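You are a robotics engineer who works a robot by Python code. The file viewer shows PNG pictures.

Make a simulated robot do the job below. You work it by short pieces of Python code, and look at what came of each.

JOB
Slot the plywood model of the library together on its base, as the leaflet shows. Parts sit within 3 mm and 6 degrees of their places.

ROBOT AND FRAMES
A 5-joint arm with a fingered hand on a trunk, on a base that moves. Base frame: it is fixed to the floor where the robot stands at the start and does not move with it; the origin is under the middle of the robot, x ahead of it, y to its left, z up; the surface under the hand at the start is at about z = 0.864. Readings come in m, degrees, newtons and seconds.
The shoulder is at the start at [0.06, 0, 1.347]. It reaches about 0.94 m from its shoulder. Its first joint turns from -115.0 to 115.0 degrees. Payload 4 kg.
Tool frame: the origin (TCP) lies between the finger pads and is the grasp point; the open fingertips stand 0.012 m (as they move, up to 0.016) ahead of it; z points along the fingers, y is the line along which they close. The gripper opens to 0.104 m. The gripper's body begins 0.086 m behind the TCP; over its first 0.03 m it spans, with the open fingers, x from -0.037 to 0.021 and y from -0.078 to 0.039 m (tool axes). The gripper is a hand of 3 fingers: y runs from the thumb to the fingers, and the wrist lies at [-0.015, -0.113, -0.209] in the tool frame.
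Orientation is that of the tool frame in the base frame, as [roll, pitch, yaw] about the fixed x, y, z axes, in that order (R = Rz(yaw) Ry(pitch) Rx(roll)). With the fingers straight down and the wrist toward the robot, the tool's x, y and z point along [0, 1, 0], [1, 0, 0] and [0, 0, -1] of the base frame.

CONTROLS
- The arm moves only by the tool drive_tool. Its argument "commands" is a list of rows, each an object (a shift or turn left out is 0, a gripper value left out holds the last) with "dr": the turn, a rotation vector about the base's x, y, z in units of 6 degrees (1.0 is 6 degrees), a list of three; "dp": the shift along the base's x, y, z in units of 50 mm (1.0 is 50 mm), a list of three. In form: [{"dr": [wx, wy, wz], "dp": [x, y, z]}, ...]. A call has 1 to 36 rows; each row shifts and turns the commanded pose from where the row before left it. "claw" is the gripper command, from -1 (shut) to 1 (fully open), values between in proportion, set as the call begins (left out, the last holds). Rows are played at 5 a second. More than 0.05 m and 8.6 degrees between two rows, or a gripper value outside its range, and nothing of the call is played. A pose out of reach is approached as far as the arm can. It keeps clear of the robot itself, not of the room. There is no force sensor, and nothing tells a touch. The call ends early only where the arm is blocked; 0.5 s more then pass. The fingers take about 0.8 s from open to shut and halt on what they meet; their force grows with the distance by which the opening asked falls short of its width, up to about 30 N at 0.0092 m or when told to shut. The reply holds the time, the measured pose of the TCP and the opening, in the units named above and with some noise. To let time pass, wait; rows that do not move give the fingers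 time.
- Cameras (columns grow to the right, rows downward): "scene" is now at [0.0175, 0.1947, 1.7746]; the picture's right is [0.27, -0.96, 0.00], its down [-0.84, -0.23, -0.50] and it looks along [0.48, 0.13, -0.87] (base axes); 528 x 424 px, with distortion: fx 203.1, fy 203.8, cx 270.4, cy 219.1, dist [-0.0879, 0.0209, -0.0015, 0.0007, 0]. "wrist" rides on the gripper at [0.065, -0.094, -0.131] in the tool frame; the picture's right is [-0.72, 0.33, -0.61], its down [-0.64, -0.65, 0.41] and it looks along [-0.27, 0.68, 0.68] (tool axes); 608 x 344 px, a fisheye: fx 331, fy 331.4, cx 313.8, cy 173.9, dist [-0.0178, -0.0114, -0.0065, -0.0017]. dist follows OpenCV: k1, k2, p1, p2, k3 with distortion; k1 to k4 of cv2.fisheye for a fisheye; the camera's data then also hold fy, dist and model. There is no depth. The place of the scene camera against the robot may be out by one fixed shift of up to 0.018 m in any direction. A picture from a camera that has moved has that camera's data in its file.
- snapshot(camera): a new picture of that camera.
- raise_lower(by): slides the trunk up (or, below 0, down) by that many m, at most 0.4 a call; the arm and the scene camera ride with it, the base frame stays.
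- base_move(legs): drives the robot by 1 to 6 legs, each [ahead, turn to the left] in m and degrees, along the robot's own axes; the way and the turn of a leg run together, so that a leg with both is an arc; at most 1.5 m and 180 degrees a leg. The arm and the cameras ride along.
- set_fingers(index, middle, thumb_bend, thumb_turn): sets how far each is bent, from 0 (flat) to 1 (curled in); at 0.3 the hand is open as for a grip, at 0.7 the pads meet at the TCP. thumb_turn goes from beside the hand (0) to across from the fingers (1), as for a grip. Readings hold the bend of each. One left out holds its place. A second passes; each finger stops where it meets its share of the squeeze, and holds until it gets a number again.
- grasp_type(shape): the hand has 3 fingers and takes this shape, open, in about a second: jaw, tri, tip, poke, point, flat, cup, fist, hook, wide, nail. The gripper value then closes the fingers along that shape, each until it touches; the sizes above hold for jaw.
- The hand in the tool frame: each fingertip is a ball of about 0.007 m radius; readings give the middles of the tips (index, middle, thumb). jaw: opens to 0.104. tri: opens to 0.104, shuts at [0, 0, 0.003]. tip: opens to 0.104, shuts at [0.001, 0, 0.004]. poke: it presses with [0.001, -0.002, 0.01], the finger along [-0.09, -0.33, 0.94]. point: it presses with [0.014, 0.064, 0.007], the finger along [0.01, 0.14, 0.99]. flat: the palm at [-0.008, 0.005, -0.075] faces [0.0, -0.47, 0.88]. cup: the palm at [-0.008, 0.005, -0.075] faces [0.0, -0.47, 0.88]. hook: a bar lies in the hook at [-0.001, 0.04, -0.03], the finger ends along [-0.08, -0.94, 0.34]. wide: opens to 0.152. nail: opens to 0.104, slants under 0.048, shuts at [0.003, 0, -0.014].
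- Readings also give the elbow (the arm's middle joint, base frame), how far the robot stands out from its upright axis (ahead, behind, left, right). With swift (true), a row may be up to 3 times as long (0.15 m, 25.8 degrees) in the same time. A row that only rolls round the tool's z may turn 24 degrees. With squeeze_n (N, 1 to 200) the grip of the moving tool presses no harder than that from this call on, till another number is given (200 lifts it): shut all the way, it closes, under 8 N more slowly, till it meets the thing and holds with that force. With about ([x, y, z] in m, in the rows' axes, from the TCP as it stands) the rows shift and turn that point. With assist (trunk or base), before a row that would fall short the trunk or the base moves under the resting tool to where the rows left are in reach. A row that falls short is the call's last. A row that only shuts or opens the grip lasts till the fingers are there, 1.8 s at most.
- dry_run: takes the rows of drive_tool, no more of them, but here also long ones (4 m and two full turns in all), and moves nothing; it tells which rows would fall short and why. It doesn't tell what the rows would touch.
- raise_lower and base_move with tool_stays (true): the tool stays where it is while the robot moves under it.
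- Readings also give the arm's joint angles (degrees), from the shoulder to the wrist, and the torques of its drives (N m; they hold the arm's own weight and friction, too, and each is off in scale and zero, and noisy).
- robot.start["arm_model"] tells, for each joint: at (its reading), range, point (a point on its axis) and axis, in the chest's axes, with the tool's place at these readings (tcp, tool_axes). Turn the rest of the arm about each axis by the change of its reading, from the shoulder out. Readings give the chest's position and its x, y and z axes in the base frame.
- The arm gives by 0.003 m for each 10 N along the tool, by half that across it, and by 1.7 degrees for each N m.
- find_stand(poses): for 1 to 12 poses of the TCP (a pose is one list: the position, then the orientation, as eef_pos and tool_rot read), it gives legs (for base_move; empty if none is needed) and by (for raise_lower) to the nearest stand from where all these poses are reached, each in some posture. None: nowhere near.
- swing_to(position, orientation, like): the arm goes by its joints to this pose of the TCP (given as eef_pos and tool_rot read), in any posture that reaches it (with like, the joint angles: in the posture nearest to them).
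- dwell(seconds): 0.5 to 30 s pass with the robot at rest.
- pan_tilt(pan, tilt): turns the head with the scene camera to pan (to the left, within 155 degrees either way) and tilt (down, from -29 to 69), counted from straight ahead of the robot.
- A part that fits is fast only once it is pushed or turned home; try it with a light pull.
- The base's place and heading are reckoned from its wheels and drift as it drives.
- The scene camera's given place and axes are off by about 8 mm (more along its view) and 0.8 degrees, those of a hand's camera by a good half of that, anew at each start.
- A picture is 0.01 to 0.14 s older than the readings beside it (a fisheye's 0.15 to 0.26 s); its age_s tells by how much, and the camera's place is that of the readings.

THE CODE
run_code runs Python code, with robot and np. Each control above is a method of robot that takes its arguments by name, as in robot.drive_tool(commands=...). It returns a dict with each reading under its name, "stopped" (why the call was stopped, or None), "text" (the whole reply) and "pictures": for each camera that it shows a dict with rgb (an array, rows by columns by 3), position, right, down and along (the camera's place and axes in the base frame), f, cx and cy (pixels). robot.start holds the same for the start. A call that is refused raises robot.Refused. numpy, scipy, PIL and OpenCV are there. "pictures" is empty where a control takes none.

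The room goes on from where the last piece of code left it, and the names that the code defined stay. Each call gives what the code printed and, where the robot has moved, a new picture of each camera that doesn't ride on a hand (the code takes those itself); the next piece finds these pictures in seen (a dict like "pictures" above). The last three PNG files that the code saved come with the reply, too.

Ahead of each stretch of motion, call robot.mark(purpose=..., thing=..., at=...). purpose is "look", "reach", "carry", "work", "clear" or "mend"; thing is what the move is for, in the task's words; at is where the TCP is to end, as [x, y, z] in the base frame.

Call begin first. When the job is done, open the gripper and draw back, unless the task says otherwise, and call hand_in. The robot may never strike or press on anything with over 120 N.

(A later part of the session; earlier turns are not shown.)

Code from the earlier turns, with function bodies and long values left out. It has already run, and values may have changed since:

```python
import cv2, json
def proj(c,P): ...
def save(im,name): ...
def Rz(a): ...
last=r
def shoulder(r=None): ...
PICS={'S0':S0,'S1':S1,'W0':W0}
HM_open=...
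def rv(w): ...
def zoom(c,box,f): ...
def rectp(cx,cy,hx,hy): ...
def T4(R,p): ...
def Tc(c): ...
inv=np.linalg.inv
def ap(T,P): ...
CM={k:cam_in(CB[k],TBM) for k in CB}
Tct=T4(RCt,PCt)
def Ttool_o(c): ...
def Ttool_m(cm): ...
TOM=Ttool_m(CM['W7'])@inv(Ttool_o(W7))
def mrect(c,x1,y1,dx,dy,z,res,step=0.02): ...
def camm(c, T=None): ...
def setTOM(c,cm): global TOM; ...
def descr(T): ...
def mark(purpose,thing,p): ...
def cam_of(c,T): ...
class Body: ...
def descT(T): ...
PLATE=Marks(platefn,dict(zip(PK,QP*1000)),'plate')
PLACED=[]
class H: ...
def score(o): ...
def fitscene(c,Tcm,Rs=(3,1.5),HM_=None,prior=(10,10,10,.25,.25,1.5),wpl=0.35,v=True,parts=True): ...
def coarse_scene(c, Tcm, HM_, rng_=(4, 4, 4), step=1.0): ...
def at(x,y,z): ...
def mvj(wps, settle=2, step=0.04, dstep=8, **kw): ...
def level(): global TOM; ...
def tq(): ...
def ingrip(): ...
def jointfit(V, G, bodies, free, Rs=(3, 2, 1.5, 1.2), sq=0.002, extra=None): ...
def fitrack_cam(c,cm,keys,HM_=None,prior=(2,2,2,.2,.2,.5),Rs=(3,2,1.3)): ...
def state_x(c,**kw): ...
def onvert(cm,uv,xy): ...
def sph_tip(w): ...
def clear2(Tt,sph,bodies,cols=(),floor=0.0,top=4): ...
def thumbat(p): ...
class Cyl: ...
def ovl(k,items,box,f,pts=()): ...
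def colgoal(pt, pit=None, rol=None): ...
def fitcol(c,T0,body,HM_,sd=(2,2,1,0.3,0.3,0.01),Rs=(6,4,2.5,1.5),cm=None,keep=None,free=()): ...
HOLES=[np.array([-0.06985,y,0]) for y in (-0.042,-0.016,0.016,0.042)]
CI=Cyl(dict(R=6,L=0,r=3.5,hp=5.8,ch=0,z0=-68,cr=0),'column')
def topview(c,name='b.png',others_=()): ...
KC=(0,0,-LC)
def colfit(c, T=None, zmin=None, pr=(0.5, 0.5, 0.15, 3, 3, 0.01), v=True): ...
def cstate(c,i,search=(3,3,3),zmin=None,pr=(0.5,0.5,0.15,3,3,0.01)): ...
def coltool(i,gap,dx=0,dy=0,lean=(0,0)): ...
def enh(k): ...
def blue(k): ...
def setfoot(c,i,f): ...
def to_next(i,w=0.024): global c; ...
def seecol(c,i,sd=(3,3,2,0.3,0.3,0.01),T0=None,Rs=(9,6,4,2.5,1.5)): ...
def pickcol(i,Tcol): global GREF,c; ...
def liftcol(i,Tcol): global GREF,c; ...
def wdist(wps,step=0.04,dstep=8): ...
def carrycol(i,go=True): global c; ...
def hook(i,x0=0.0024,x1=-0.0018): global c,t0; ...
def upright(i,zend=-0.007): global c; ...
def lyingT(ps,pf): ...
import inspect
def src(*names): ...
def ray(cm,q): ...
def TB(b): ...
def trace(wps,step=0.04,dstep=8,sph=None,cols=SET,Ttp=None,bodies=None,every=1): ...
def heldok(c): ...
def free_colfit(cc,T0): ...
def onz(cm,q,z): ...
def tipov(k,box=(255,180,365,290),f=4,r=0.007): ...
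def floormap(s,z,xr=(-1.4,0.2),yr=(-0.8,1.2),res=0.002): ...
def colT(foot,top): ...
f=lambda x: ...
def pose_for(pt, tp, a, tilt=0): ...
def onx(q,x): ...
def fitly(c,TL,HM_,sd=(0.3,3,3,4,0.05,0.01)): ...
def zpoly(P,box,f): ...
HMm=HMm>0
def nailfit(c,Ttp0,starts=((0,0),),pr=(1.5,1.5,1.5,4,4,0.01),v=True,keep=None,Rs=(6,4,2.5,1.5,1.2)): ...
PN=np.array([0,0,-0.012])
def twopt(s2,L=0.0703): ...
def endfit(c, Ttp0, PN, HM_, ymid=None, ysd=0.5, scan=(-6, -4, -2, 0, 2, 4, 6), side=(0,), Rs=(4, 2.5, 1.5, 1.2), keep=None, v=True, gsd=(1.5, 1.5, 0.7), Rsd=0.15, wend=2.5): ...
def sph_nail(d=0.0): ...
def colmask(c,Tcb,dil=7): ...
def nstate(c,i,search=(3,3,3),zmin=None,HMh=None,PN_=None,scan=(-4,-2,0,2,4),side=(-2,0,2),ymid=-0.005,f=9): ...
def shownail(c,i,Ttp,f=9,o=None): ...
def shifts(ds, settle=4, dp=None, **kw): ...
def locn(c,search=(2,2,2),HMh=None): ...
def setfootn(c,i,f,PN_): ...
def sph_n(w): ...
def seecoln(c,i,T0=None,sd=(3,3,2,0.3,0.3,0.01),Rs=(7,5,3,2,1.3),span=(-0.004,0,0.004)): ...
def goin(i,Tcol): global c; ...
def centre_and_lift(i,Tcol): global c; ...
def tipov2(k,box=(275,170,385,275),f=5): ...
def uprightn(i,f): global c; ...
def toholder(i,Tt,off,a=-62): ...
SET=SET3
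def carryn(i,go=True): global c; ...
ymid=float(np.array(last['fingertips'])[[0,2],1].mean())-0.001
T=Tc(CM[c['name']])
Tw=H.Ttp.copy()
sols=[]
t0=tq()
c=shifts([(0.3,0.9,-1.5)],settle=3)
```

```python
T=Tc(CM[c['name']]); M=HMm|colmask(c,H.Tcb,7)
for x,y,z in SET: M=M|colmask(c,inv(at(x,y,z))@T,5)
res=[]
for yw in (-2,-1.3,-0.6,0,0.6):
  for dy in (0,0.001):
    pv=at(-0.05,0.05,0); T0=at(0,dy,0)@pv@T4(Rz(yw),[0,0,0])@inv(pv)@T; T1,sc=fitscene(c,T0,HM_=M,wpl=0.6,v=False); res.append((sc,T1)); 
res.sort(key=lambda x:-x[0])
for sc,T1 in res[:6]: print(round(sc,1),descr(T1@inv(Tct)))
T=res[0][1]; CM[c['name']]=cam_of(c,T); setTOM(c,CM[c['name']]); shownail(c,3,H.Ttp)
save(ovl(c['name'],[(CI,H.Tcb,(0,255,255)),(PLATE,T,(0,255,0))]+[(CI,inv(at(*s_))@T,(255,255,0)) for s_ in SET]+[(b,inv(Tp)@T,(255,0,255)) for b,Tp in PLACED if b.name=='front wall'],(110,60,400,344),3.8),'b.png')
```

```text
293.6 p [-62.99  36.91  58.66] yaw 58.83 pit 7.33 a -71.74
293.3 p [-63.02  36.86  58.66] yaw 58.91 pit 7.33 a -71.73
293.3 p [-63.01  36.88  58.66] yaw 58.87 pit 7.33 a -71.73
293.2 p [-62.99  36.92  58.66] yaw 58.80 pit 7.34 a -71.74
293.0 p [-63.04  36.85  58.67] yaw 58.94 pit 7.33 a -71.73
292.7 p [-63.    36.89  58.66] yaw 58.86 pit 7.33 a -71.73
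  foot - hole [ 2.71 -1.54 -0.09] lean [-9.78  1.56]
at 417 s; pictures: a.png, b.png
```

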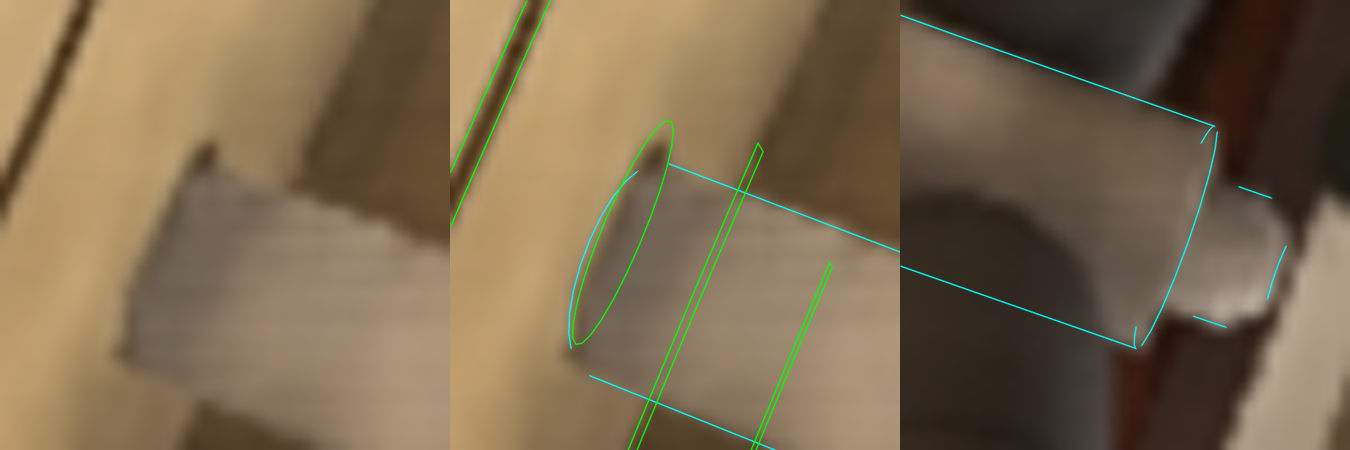

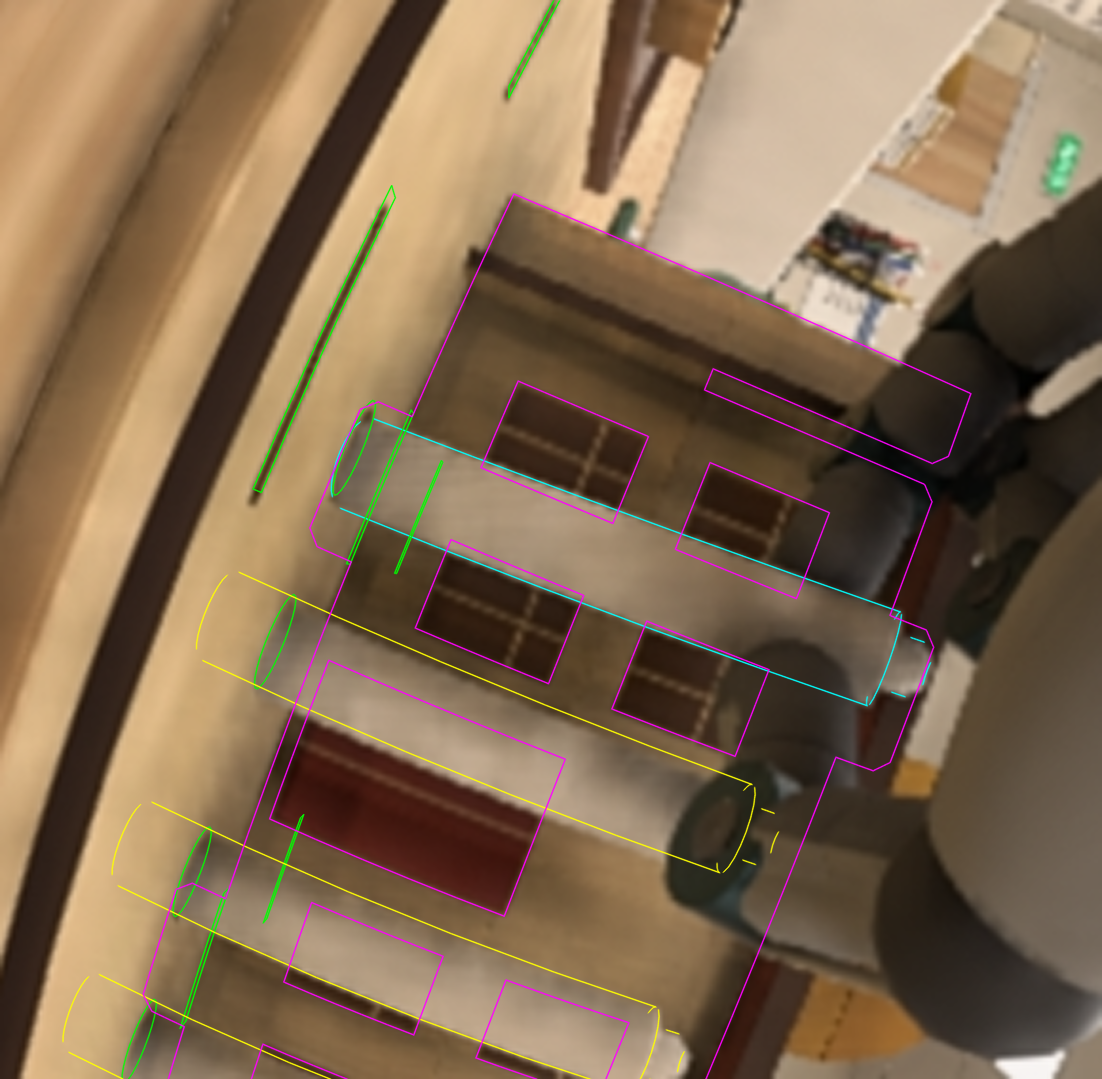

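```python
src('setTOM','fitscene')
for k in ['W166','W169','W177','W180','W181','W185','W186','W187']:
    TT=Ttool_m(CM[k])@inv(Ttool_o(PICS[k])); print(k,descT(TT))
```

```text
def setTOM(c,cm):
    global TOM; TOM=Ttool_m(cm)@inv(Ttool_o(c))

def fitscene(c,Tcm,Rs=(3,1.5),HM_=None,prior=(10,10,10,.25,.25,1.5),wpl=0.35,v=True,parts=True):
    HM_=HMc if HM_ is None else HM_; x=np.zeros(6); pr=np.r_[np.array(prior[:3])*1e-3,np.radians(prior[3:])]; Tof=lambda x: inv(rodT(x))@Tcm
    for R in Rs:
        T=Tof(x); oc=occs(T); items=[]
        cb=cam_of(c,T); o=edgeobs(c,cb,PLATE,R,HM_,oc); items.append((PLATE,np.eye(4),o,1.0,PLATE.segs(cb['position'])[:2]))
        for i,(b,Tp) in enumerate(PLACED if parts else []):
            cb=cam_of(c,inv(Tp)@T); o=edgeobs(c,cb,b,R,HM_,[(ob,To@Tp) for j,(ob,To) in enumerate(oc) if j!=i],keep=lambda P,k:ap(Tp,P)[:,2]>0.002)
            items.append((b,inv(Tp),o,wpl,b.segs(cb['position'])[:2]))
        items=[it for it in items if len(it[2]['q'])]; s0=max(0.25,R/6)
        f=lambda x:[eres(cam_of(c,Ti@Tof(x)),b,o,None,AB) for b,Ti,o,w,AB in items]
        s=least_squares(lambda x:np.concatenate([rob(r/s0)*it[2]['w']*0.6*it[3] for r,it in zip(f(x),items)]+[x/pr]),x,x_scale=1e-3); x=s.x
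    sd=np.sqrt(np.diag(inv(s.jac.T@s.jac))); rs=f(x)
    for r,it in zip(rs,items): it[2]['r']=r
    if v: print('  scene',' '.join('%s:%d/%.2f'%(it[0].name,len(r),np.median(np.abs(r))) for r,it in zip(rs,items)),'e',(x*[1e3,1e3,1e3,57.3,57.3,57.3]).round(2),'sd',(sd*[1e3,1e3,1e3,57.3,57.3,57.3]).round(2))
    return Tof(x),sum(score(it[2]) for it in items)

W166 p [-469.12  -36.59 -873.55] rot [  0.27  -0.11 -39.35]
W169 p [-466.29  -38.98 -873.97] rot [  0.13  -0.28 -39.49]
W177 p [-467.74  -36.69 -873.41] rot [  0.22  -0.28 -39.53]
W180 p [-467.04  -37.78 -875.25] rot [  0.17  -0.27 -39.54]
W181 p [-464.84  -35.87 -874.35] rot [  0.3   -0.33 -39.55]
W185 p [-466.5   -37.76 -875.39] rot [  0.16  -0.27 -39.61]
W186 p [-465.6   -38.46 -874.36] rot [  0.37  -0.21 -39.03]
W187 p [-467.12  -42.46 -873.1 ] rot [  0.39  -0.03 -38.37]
at 417 s; pictures: none, as the robot has not moved
```

```python
YAW0=-39.55
def locn(c,search=(2,2,2),HMh=None,held=True,ysd=0.15):
    HMh=HMm if HMh is None else HMh; T=Tc(camm(c)); yw=np.degrees(np.arctan2(TOM[1,0]-TOM[0,1],TOM[0,0]+TOM[1,1])); pv=at(*(T@inv(Tct))[:3,3]+[0.02,0,0]); T=pv@T4(Rz(YAW0-yw),[0,0,0])@inv(pv)@T
    M=HMh|colmask(c,H.Tcb,11) if held else HMh.copy()
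    for x,y,z in SET: M=M|colmask(c,inv(at(x,y,z))@T,7)
    T=coarse_scene(c,T,M,search) if search else T
    T,_=fitscene(c,T,HM_=M,wpl=0.35,v=False,prior=(10,10,10,.25,.25,ysd)); cm=cam_of(c,T); CM[c['name']]=cm; Tt=Ttool_m(cm)
    print('  tool',descr(Tt),('vis-aim %s'%((Tt[:3,3]-c['aim'][:3,3])*1000).round(2)) if 'aim' in c else ''); setTOM(c,cm); return cm
cm=locn(c,ysd=0.05); print(descT(TOM)); shownail(c,3,H.Ttp); T=Tc(cm)
save(ovl(c['name'],[(CI,H.Tcb,(0,255,255)),(PLATE,T,(0,255,0))]+[(b,inv(Tp)@T,(255,0,255)) for b,Tp in PLACED if b.name=='front wall'],(110,60,400,344),3.8),'b.png')
```

```text
tool p [-62.35  37.68  58.55] yaw 57.68 pit 7.22 a -71.92 vis-aim [ 0.12 -0.51 -0.68]
p [-466.47  -36.47 -873.64] rot [  0.24  -0.19 -39.54]
  foot - hole [ 3.53 -0.87 -0.21] lean [-9.84  1.94]
at 417 s; pictures: a.png, b.png
```

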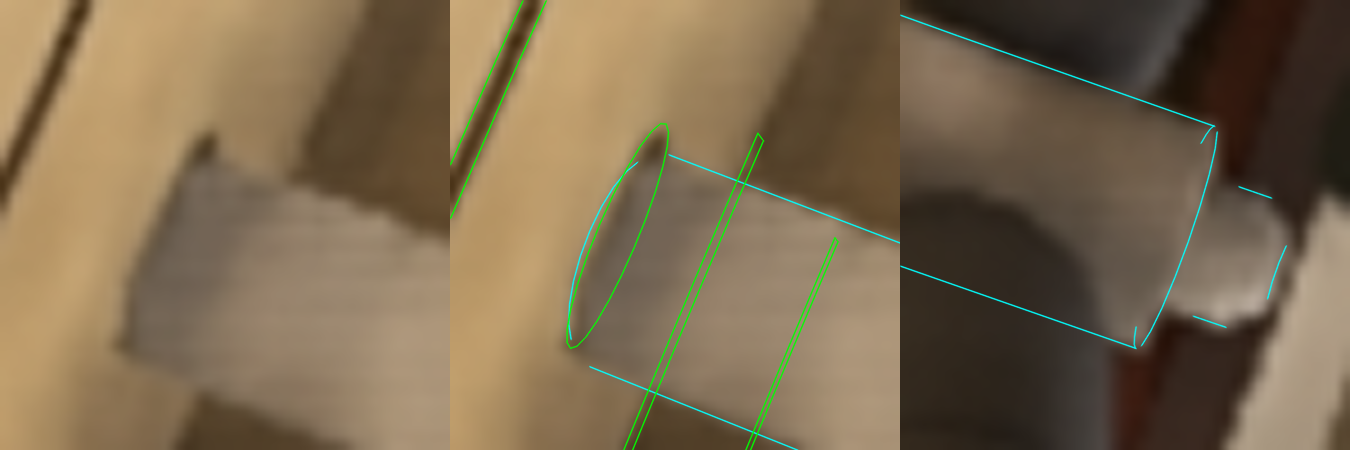

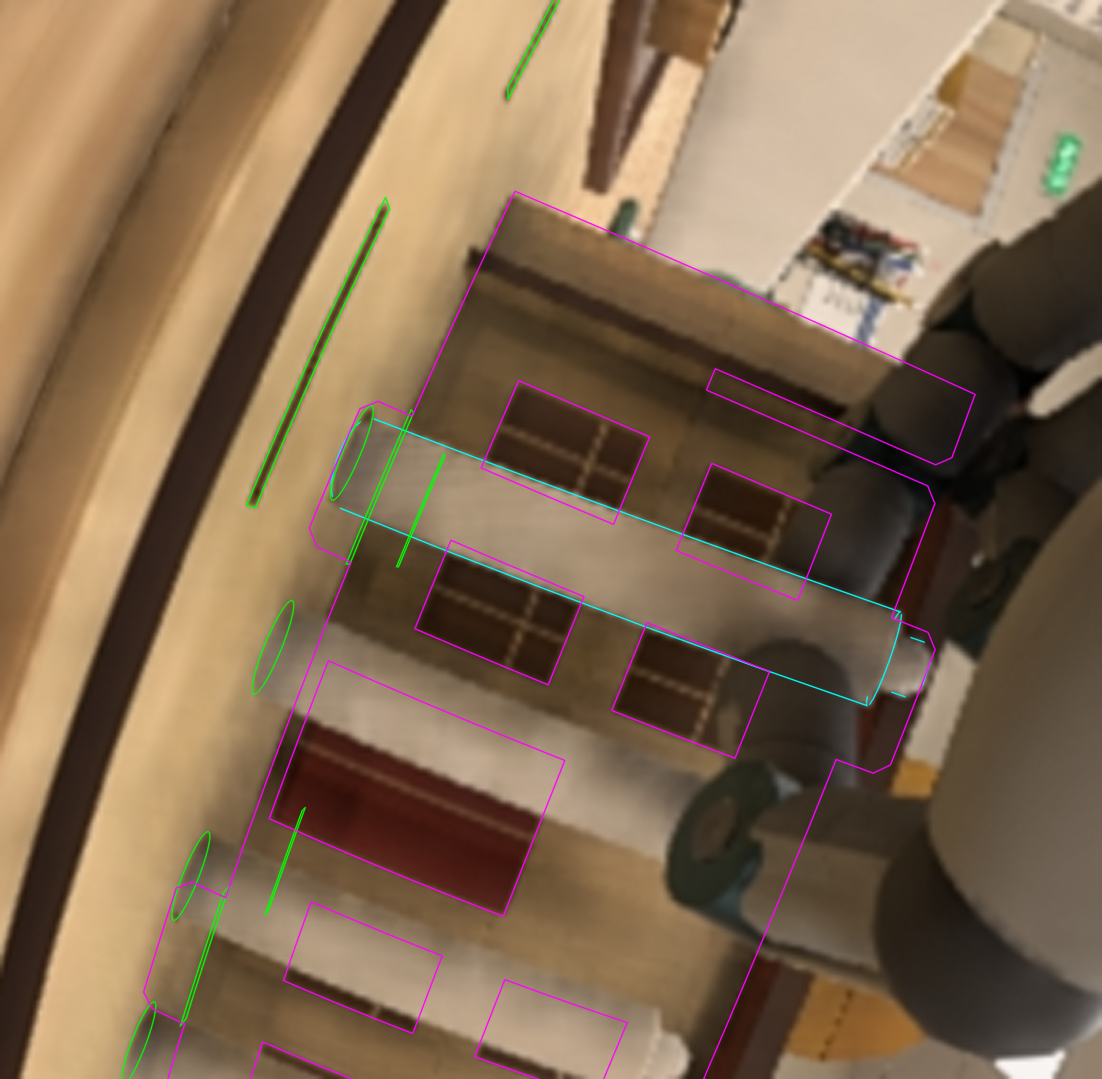

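```python
level(); c=shifts([(-2.4,0.6,0.1),(-4.2,0.9,0.0),(-5.4,0.9,-0.8)],settle=3); print((tq()-t0).round(2)); cm=locn(c,ysd=0.05); shownail(c,3,H.Ttp)
```

```text
W188 t 418.1  tq [-0.39, -12.44, -2.58, -1.09, 0.08]
[0.05 0.49 0.02 0.03 0.02]
  tool p [-68.02  38.04  59.43] yaw 57.89 pit 7.25 a -71.91 vis-aim [-0.28 -0.55  1.68]
  foot - hole [-2.16 -0.51  0.67] lean [-9.85  1.88]
at 418 s; pictures: scene, a.png
```

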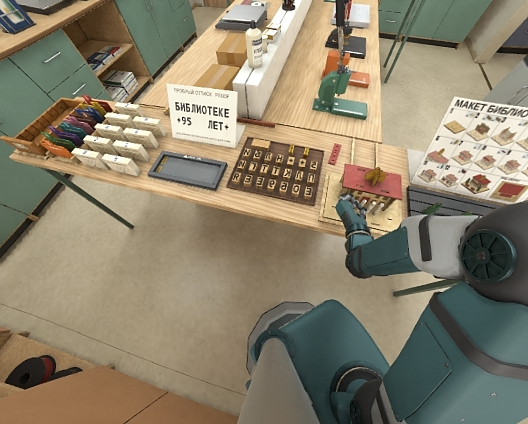

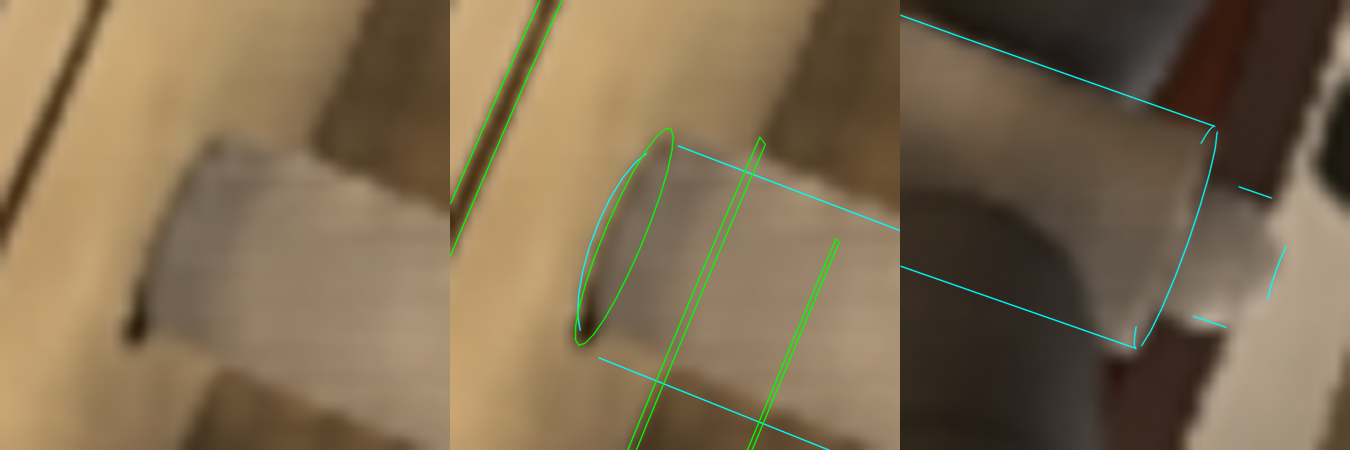

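```python
def rayfits(c,i,Tw,offs=(0,2,4,6),lat=(0,)):
    T=Tc(CM[c['name']]); sols=[]
    for a in offs:
      for b in lat:
        ft=ap(Tw,KC); ry=(ft-Tct[:3,3])/np.linalg.norm(ft-Tct[:3,3]); g=ap(Tw,PN); f2=ft+ry*a*1e-3+(T@inv(Tct))[:3,:3].T@[0,b*1e-3,0]; z=(g-f2)/np.linalg.norm(g-f2); R=rv(np.cross(Tw[:3,2],z))@Tw[:3,:3]; T0=T4(R,g-R@PN)
        T1,o=endfit(c,T0,PN,HMm,ymid=ymid,scan=(0,),side=(0,),Rs=(1.3,1.2,1.0),v=False,gsd=(0.5,0.5,0.5)); e=(ap(T@inv(Tct)@T1,KC)-HOLES[i])*1e3
        print(a,b,e.round(2),(ap(T1,PN)*1e3).round(1),(ap(T1,KC)*1e3).round(1),((o['idx']>=2)&(o['idx']<11)).sum(),round(score(o),1)); sols.append((T1,o))
    return sols
sols=rayfits(c,3,H.Ttp,offs=(0,2,3,4,5),lat=(1,)); shownail(c,3,sols[3][0],o=sols[3][1])
```

```text
0 1 [-0.59  0.67  0.73] [  5.7  -3.3 -13.7] [57.1 -4.8 13.9] 8 93.6
2 1 [-0.59  0.67  0.73] [  5.7  -3.3 -13.7] [57.1 -4.8 13.9] 8 93.7
3 1 [-0.58  0.67  0.73] [  5.7  -3.3 -13.7] [57.1 -4.8 13.9] 8 93.7
4 1 [-0.44  0.7   0.76] [  5.7  -3.3 -13.7] [57.  -4.7 14. ] 8 94.2
5 1 [2.53 0.8  1.62] [  5.4  -3.  -13.4] [55.6 -2.9 16.1] 7 92.5
  foot - hole [-0.44  0.7   0.76] lean [-11.76   0.53]
at 418 s; pictures: a.png
```

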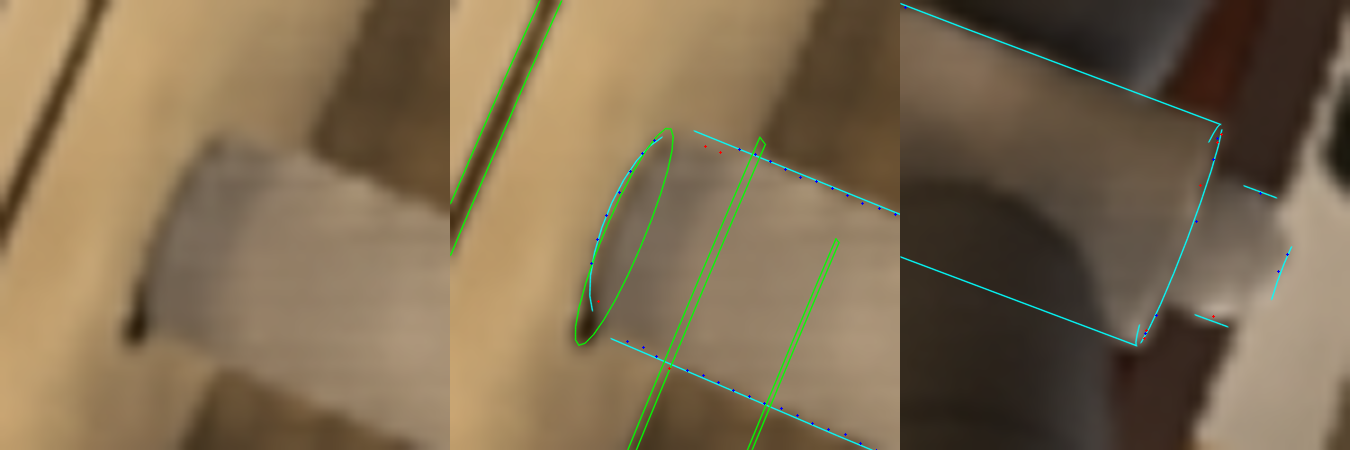

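```python
H.Ttp=sols[3][0]; H.Tcb=inv(H.Ttp)@Tct; level(); c=shifts([(0.6,-0.6,-0.6),(0.0,-0.6,-2.3)],settle=3); print((tq()-t0).round(2),last['fingertips']); cm=locn(c,ysd=0.05); shownail(c,3,H.Ttp)
```

```text
W189 t 419.2  tq [-0.21, -13.15, -2.5, -1.12, 0.06]
[ 0.23 -0.22  0.1   0.    0.  ] [[0.0032, 0.0089, -0.0126], [-0.008, -0.0028, -0.0573], [0.0024, -0.0129, -0.0149]]
  tool p [-67.41  37.12  56.04] yaw 57.77 pit 7.14 a -71.88 vis-aim [ 0.61 -0.32 -1.09]
  foot - hole [ 0.1  -0.29 -2.63] lean [-11.68   0.62]
at 419 s; pictures: scene, a.png
```

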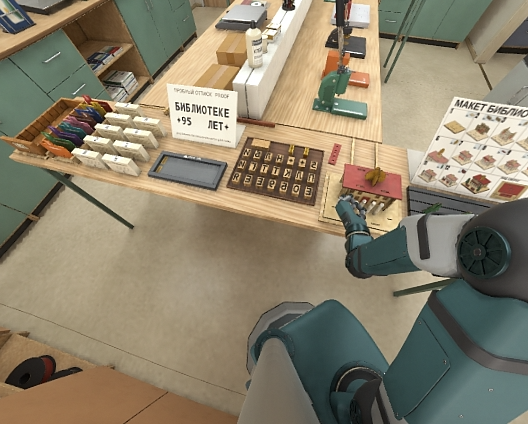

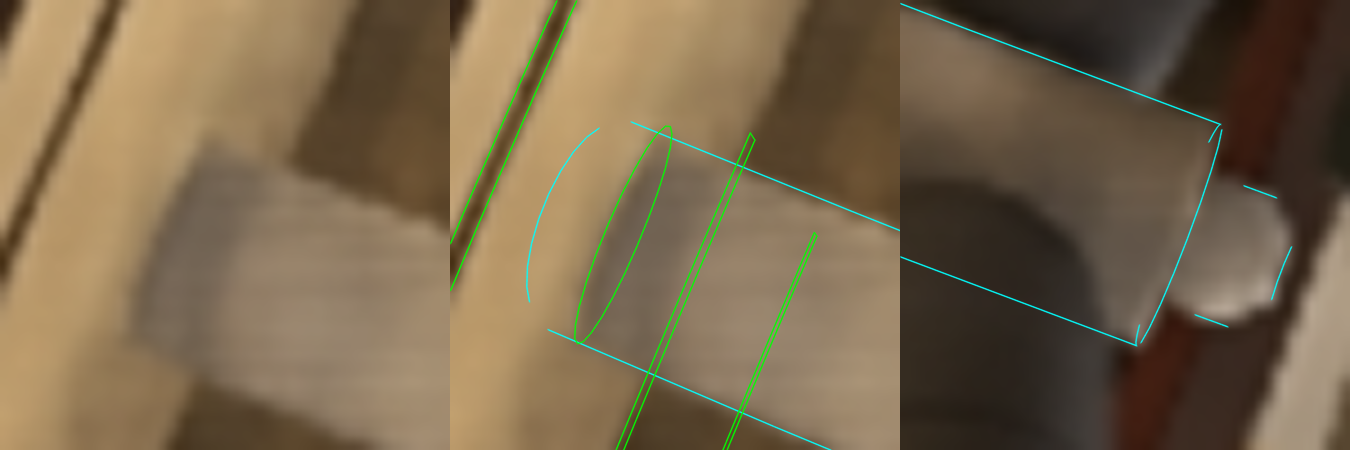

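```python
i=3; level()
W_=[coltool(i,-0.0031,0,0,(-8.5,0)),coltool(i,-0.0041,0.0002,0,(-5,0)),coltool(i,-0.0056,0.0004,0,(-2.2,0)),coltool(i,-0.0083,0.0005,0,(-0.8,0))]
for w in W_[2:]: print(descr(w[3]),clear2(w[3],sph_nail(),PLACED,SET,top=3))
c=mvj([w[:3] for w in W_],settle=3); print((tq()-t0).round(2),last['fingertips']); cm=locn(c,ysd=0.05); shownail(c,i,H.Ttp)
```

```text
p [-57.46  36.62  51.82] yaw 56.46 pit 2.53 a -63.45 [(1.7, 'col2', 'thumb'), (2.8, 'side wall L', 'middle'), (3.2, 'roof', 'middle')]
p [-55.97  36.6   48.81] yaw 56.32 pit 1.76 a -62.28 [(0.5, 'col2', 'thumb'), (0.7, 'side wall L', 'middle'), (2.1, 'roof', 'middle')]
W190 t 420.7   open 0.0063 J [-55.0, 24.8, 138.7, -52.8, -71.3]
[-0.08  0.56 -0.57  0.13  0.04] [[0.0032, 0.0089, -0.0126], [-0.008, -0.0028, -0.0573], [0.0024, -0.0129, -0.0149]]
  tool p [-58.49  37.54  48.73] yaw 56.37 pit 1.90 a -62.63 vis-aim [-2.53  0.94 -0.07]
  foot - hole [-1.66  0.86 -8.46] lean [-1.17  0.07]
at 421 s; pictures: scene, a.png
```

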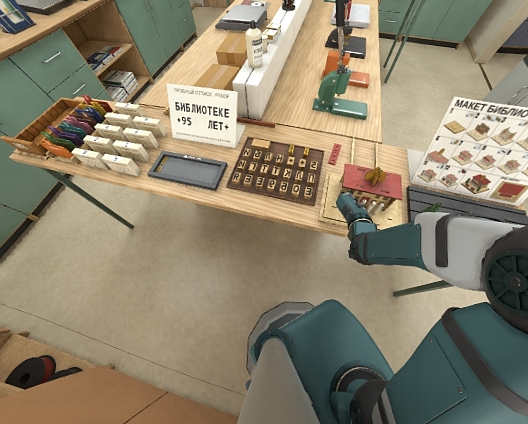

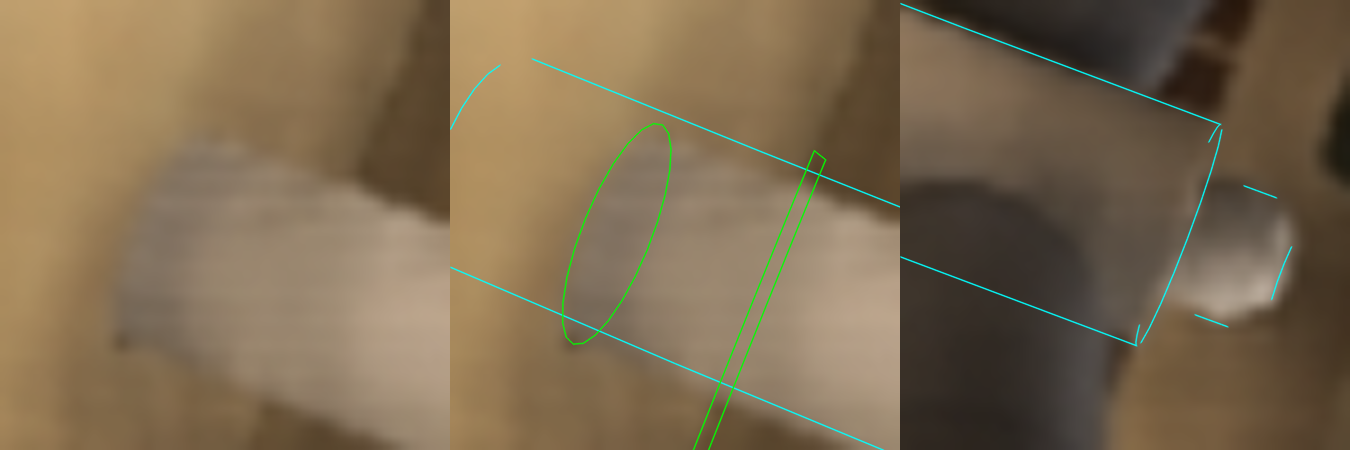

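```python
Bc=np.array([0.175,0.117,-0.004]); L_=[]
for k,cm in CM.items():
    if k not in PICS: continue
    pos=np.array(cm['position']); d=np.linalg.norm(Bc-pos)
    if (Bc-pos)@np.array(cm['along'])<0.3*d: continue
    q=proj(cm,Bc[None])[0]
    if 20<q[0]<590 and 20<q[1]<325 and not HM_open[int(q[1]),int(q[0])]: L_.append((round(d,3),k,q.round()))
L_.sort(key=lambda x:x[0]); print(L_[:14]); ims=[]
for d,k,q in L_[:12]:
    x0=int(np.clip(q[0]-70,0,468)); y0=int(np.clip(q[1]-70,0,204)); im=zoom(PICS[k],(x0,y0,x0+140,y0+140),2.3); cv2.putText(im,k,(5,20),0,0.6,(255,255,0),1); ims.append(im)
while len(ims)%4: ims.append(ims[0]*0)
save(np.vstack([np.hstack(ims[i:i+4]) for i in range(0,len(ims),4)]),'a.png')
```

```text
[(np.float64(0.149), 'W86', array([112., 170.])), (np.float64(0.16), 'W87', array([ 65., 101.])), (np.float64(0.16), 'W88', array([ 65., 101.])), (np.float64(0.162), 'W84', array([ 46., 119.])), (np.float64(0.162), 'W85', array([ 46., 120.])), (np.float64(0.167), 'W89', array([ 64., 107.])), (np.float64(0.167), 'W90', array([ 64., 107.])), (np.float64(0.167), 'W91', array([ 64., 107.])), (np.float64(0.171), 'W92', array([ 65., 116.])), (np.float64(0.171), 'W93', array([ 65., 116.])), (np.float64(0.193), 'W83', array([ 46., 140.])), (np.float64(0.298), 'W40', array([215.,  56.])), (np.float64(0.3), 'W38', array([214.,  59.])), (np.float64(0.3), 'W39', array([214.,  58.]))]
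at 421 s; pictures: a.png
```

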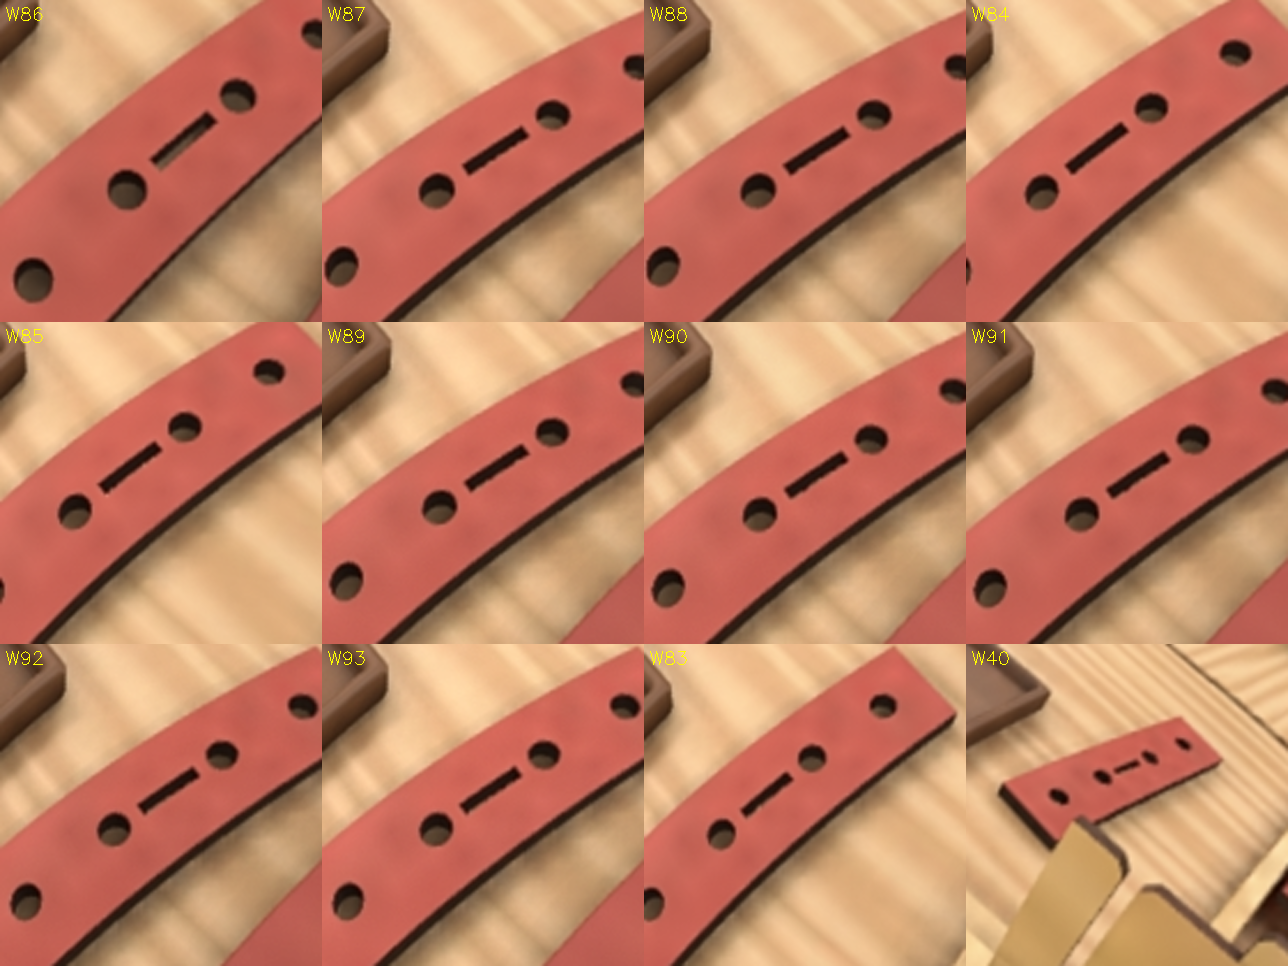

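```python
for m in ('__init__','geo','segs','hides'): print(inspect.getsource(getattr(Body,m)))
for b,T in PLACED: print(b.name,b.t,descT(T))
rb=[b for b,T in PLACED if b.name=='roof'][0]; print(rb.q); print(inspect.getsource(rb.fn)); print([T for b,T in PLACED if b.name=='roof'][0].round(3))
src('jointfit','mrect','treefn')
```

```text
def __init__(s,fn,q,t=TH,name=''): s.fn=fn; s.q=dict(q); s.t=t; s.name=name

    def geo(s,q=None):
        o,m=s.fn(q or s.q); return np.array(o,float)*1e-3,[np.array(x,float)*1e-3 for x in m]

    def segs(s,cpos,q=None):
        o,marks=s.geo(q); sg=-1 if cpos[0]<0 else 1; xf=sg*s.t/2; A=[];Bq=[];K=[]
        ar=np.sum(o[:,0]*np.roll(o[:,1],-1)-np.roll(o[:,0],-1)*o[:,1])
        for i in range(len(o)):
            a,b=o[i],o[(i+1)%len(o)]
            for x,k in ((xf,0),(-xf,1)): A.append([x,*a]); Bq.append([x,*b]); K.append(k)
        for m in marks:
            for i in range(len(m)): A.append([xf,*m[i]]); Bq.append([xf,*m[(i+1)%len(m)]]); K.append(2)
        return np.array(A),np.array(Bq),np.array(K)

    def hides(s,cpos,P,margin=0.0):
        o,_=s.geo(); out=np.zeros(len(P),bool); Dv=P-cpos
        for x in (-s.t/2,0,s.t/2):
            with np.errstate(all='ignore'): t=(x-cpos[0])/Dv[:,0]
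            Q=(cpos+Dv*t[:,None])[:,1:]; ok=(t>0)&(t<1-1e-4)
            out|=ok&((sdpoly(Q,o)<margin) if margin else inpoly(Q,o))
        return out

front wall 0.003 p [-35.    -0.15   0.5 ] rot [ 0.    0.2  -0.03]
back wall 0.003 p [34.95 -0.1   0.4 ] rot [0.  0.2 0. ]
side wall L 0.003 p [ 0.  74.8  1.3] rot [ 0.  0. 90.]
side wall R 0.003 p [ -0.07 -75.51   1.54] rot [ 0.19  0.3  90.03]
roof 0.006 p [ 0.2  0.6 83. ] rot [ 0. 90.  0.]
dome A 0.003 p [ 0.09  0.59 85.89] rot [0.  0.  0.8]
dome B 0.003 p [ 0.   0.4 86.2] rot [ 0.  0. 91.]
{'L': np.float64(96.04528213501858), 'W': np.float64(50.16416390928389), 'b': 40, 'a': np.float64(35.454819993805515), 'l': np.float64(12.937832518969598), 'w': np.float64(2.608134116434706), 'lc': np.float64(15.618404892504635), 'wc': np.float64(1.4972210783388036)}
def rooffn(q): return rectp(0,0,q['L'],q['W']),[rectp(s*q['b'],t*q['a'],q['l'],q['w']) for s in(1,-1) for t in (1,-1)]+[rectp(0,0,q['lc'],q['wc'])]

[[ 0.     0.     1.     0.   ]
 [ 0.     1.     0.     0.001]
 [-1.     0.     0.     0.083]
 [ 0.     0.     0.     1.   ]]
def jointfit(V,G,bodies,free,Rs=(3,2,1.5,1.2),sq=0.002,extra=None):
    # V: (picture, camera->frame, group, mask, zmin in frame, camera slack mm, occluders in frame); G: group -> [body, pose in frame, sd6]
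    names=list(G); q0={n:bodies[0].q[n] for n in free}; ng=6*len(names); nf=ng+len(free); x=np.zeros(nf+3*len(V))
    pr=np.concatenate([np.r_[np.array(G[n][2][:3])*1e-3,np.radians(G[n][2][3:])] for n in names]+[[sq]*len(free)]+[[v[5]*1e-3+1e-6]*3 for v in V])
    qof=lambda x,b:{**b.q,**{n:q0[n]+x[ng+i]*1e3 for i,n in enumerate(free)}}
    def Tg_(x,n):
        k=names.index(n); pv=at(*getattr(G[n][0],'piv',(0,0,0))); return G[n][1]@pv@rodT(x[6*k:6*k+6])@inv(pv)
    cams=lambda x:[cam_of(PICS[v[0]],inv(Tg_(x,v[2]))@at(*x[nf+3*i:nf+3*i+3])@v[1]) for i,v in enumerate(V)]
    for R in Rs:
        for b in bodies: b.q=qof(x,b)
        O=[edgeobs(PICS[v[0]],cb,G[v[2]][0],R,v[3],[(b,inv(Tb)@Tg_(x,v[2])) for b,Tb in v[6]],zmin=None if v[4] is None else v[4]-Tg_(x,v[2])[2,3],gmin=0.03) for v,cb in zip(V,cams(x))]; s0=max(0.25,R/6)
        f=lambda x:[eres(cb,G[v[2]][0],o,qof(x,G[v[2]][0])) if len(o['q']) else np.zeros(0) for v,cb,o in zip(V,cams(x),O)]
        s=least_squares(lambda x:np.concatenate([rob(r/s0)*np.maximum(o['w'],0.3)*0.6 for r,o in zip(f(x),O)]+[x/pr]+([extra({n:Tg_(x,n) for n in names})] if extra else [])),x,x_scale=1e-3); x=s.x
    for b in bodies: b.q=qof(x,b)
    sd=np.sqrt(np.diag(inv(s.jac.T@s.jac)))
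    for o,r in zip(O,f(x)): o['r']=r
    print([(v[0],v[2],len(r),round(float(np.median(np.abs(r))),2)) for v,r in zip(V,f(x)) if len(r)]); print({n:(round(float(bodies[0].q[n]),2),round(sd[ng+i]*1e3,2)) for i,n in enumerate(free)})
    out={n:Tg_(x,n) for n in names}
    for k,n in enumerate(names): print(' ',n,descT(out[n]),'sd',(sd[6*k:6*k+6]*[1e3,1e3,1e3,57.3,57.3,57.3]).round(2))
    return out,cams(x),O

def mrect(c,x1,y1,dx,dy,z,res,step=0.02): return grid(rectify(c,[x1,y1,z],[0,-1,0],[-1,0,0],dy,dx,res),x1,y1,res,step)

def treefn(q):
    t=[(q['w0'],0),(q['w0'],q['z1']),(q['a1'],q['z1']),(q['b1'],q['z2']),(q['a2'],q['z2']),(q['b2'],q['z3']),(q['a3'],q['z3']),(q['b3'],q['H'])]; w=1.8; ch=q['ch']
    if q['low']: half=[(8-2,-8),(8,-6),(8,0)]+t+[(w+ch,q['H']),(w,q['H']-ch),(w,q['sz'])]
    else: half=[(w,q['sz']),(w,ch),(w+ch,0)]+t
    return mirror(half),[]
at 421 s; pictures: none, as the robot has not moved
```

```python
def circ(y,z,r,n=12): a=np.linspace(0,2*np.pi,n,endpoint=False); k=r/np.cos(np.pi/n)*0.99; return [(y+k*np.cos(t),z+k*np.sin(t)) for t in a]
def beamfn(q): return rectp(0,0,q['L'],q['W']),[circ(y,0,q['r']) for y in (-42,-16,16,42)]+[rectp(0,0,q['sl'],q['sw'])]
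BEAM=Body(beamfn,dict(L=56,W=14,r=3.5,sl=9,sw=1.8),0.006,'beam')
RF=np.array([[0,0,1],[0,1,0],[-1,0,0.0]])
def beamT(x,y,z,yaw): return T4(Rz(yaw)@RF,[x,y,z])   # yaw 0: long side along y
ims=[mrect(CM[k],0.26,0.20,0.18,0.18,-0.0045,0.0003) for k in ('W86','W83')]
save(np.hstack(ims),'a.png')
```

```text
at 421 s; pictures: a.png
```

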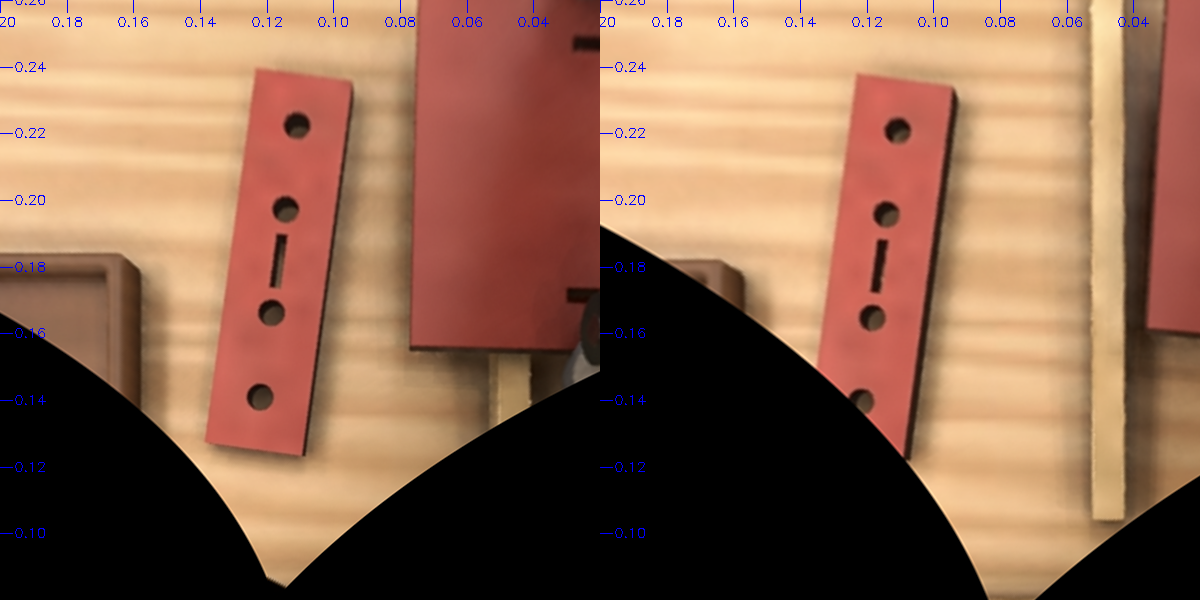

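```python
BEAM.q.update(L=57.5,W=15,r=3.9,sl=8.3,sw=1.8)
TB0=beamT(0.1815,0.116,-0.0075,82.5)
V=[(k,Tc(CM[k]),'b',HM_open,None,2.0,[]) for k in ('W86','W83','W87','W84','W92')]
out,cams,O=jointfit(V,{'b':[BEAM,TB0,(3,3,3,3,0.3,0.3)]},[BEAM],['L','W','r','sl','sw'],Rs=(6,4,3,2,1.2))
TBm=out['b']; print(TBm.round(4))
save(np.hstack([ovl(V[i][0],[(BEAM,Tc(cams[i]),(0,255,0))],(0,60,230,290),3,[O[i]]) for i in (0,1)]),'a.png')
for k in ('W83','W86','W40'):
    TT=Ttool_m(CM[k])@inv(Ttool_o(PICS[k])); r=PICS[k]['r']; print(k,ap(TT,shoulder(r)).round(3),r['joint angles'],r['stands out'])
im=mrect(CM['W40'],0.36,0.30,0.30,0.32,-0.0095,0.0004); save(im,'b.png')
```

```text
[('W86', 'b', 467, 0.07), ('W83', 'b', 320, 0.07), ('W87', 'b', 387, 0.09), ('W84', 'b', 353, 0.07), ('W92', 'b', 374, 0.06)]
{'L': (58.0, np.float64(0.06)), 'W': (15.04, np.float64(0.02)), 'r': (4.22, np.float64(0.02)), 'sl': (8.45, np.float64(0.05)), 'sw': (1.82, np.float64(0.02))}
  b p [182.37 117.5  -10.24] rot [-63.98  73.53  63.47] sd [0.87 0.86 0.86 0.03 0.1  0.07]
[[-0.0065 -0.991   0.1334  0.1824]
 [-0.0127  0.1335  0.991   0.1175]
 [-0.9999  0.0048 -0.0135 -0.0102]
 [ 0.      0.      0.      1.    ]]
W83 [-0.504 -0.014  0.248] [-87.9, 50.9, 0.0, 76.3, 0.0, 15.7, 1.7] [0.286, 0.286, 0.786, 0.326]
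W86 [-0.504 -0.014  0.248] [-91.9, 55.2, 0.0, 74.9, 0.0, 12.9, 4.2] [0.286, 0.286, 0.785, 0.326]
W40 [-0.501 -0.01   0.336] [-87.7, 40.6, 0.0, 120.0, 0.0, -23.7, -0.2] [0.286, 0.286, 0.581, 0.326]
at 421 s; pictures: a.png, b.png
```

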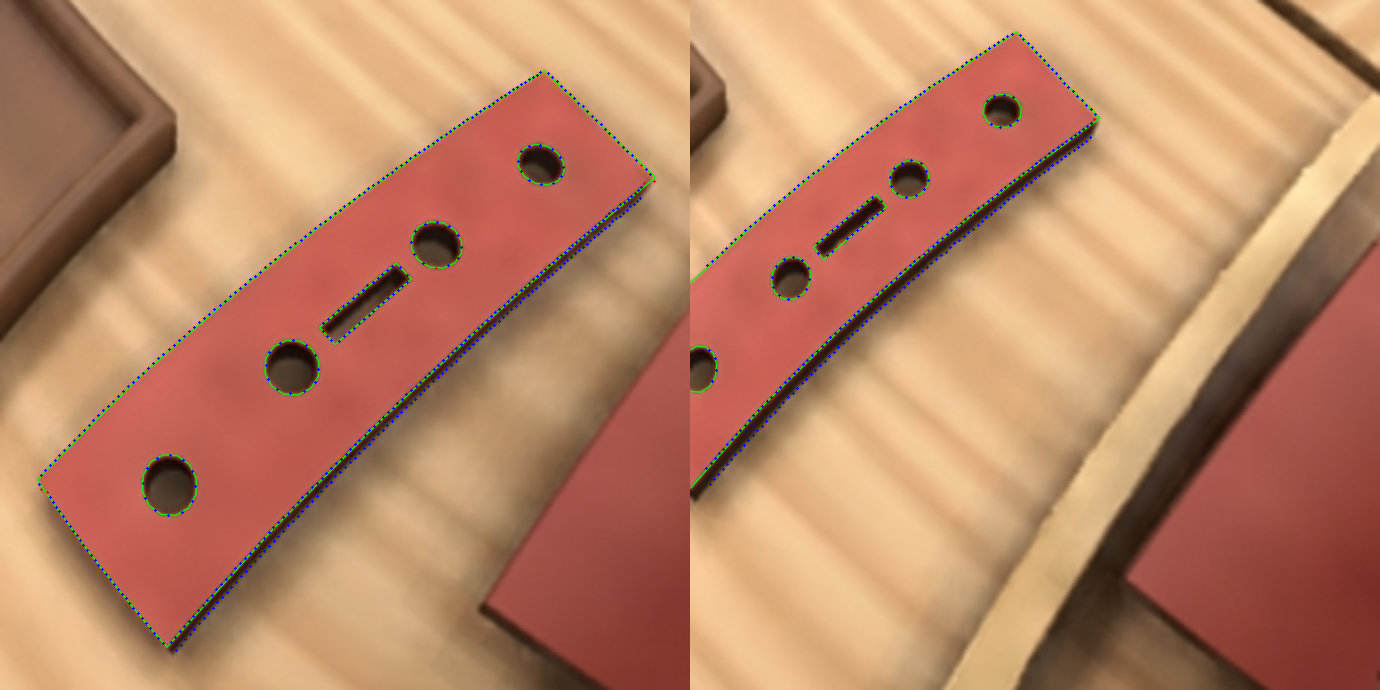

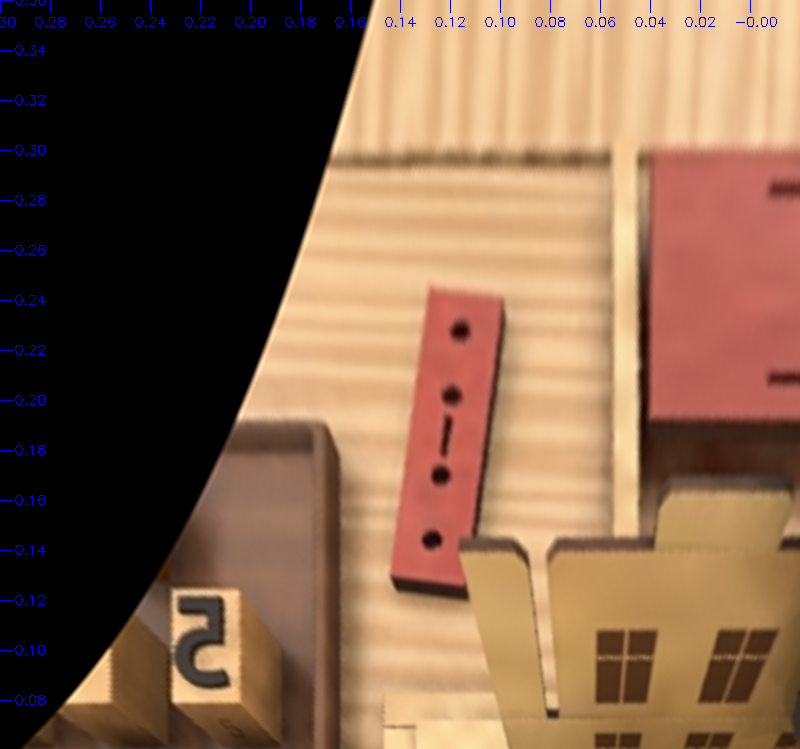

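```python
def pushsim(path,st,cL,mu=0.8,r=6.9,ds=0.3):
    x=np.array(st,float); tr=[x.copy()]; P=np.array(path,float); pts=np.vstack([a+(b-a)*np.linspace(0,1,max(2,int(np.linalg.norm(b-a)/ds)))[:,None] for a,b in zip(P[:-1],P[1:])])
    for k in range(1,len(pts)):
        th=x[2]; R=np.array([[np.cos(th),-np.sin(th)],[np.sin(th),np.cos(th)]]); q=R.T@(pts[k]-x[:2]); cp=np.clip(q,[-58,-15],[58,15]); d=np.linalg.norm(q-cp)
        if d>=r or d==0: continue
        n=(cp-q)/d; t=np.array([-n[1],n[0]]); v=R.T@(pts[k]-pts[k-1]); pen=r-d; vn=v@n; vt=(v@t)*(min(1,pen/vn) if vn>1e-6 else 0)
        A=np.eye(2)+np.outer([-cp[1],cp[0]],[-cp[1],cp[0]])/cL**2; f=np.linalg.solve(A,pen*n+vt*t)
        if f@n<=0 or abs(f@t)>mu*(f@n): f=n+np.sign(f@t)*mu*t; f=f*pen/((A@f)@n)
        x[:2]+=R@f; x[2]+=(cp[0]*f[1]-cp[1]*f[0])/cL**2; tr.append(x.copy())
    return np.array(tr)
def gaps(tr):
    g1=[];g2=[]
    for x in tr[::3]:
        th=x[2]; R=np.array([[np.cos(th),-np.sin(th)],[np.sin(th),np.cos(th)]]); C=np.array([[58,15],[58,-15],[-58,-15],[-58,15]])@R.T+x[:2]
        q=R.T@(np.array([184,160])-x[:2]); d=np.linalg.norm(q-np.clip(q,[-58,-15],[58,15])); d2=np.linalg.norm(np.maximum(np.c_[C[:,0]-184,160-C[:,1]],0),axis=1).min(); g1.append(min(d,d2)); g2.append(C[:,1].min()-53)
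    return min(g1),min(g2)
st=(182.4,117.5,np.radians(-7.7))
from scipy.optimize import minimize
def mk(z): return [(z[0],80),(z[0]+2,89)]+list(np.reshape(z[1:],(-1,2)))
def cost(z,v=False):
    J=0
    for cL,mu in ((31,0.9),(42,0.6),(42,1.0),(55,0.8)):
        tr=pushsim(mk(z),st,cL,mu,ds=1.0); e=tr[-1]; g1,g2=gaps(tr); J+=(np.degrees(e[2])-90)**2/10+max(0,7-g1)**2+max(0,7-g2)**2+(max(0,e[0]-212)/4)**2
        if v: print(cL,mu,e[:2].round(1),np.degrees(e[2]).round(1),round(g1,1),round(g2,1))
    return J+(max(0,np.reshape(z[1:],(-1,2))[:,0].max()-248)/2)**2+max(0,z[0]-230)**2
z0=np.array([226,240,115,246,145,240,175,225,195]); cost(z0,True)
s=minimize(cost,z0,method='Powell',options=dict(maxfev=700,xtol=0.3)); print(np.round(mk(s.x),1).tolist(),s.fun); cost(s.x,True)
```

```text
31 0.9 [186.1 139.4] 67.5 0.0 27.2
42 0.6 [183.  157.2] 64.7 0.0 41.9
42 1.0 [187.7 162.6] 67.3 0.0 41.9
55 0.8 [181.1 175.8] 50.9 0.0 41.9
[[229.6, 80.0], [231.6, 89.0], [244.7, 115.8], [239.4, 150.3], [202.3, 164.9], [143.2, 269.0]] 196.01863674577086
31 0.9 [163.1 135.6] 90.0 0.0 17.8
42 0.6 [147.4 162.7] 89.6 0.0 36.2
42 1.0 [147.6 163.3] 90.2 0.0 33.0
55 0.8 [121.3 214.1] 90.0 0.0 41.9
at 421 s; pictures: none, as the robot has not moved
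```

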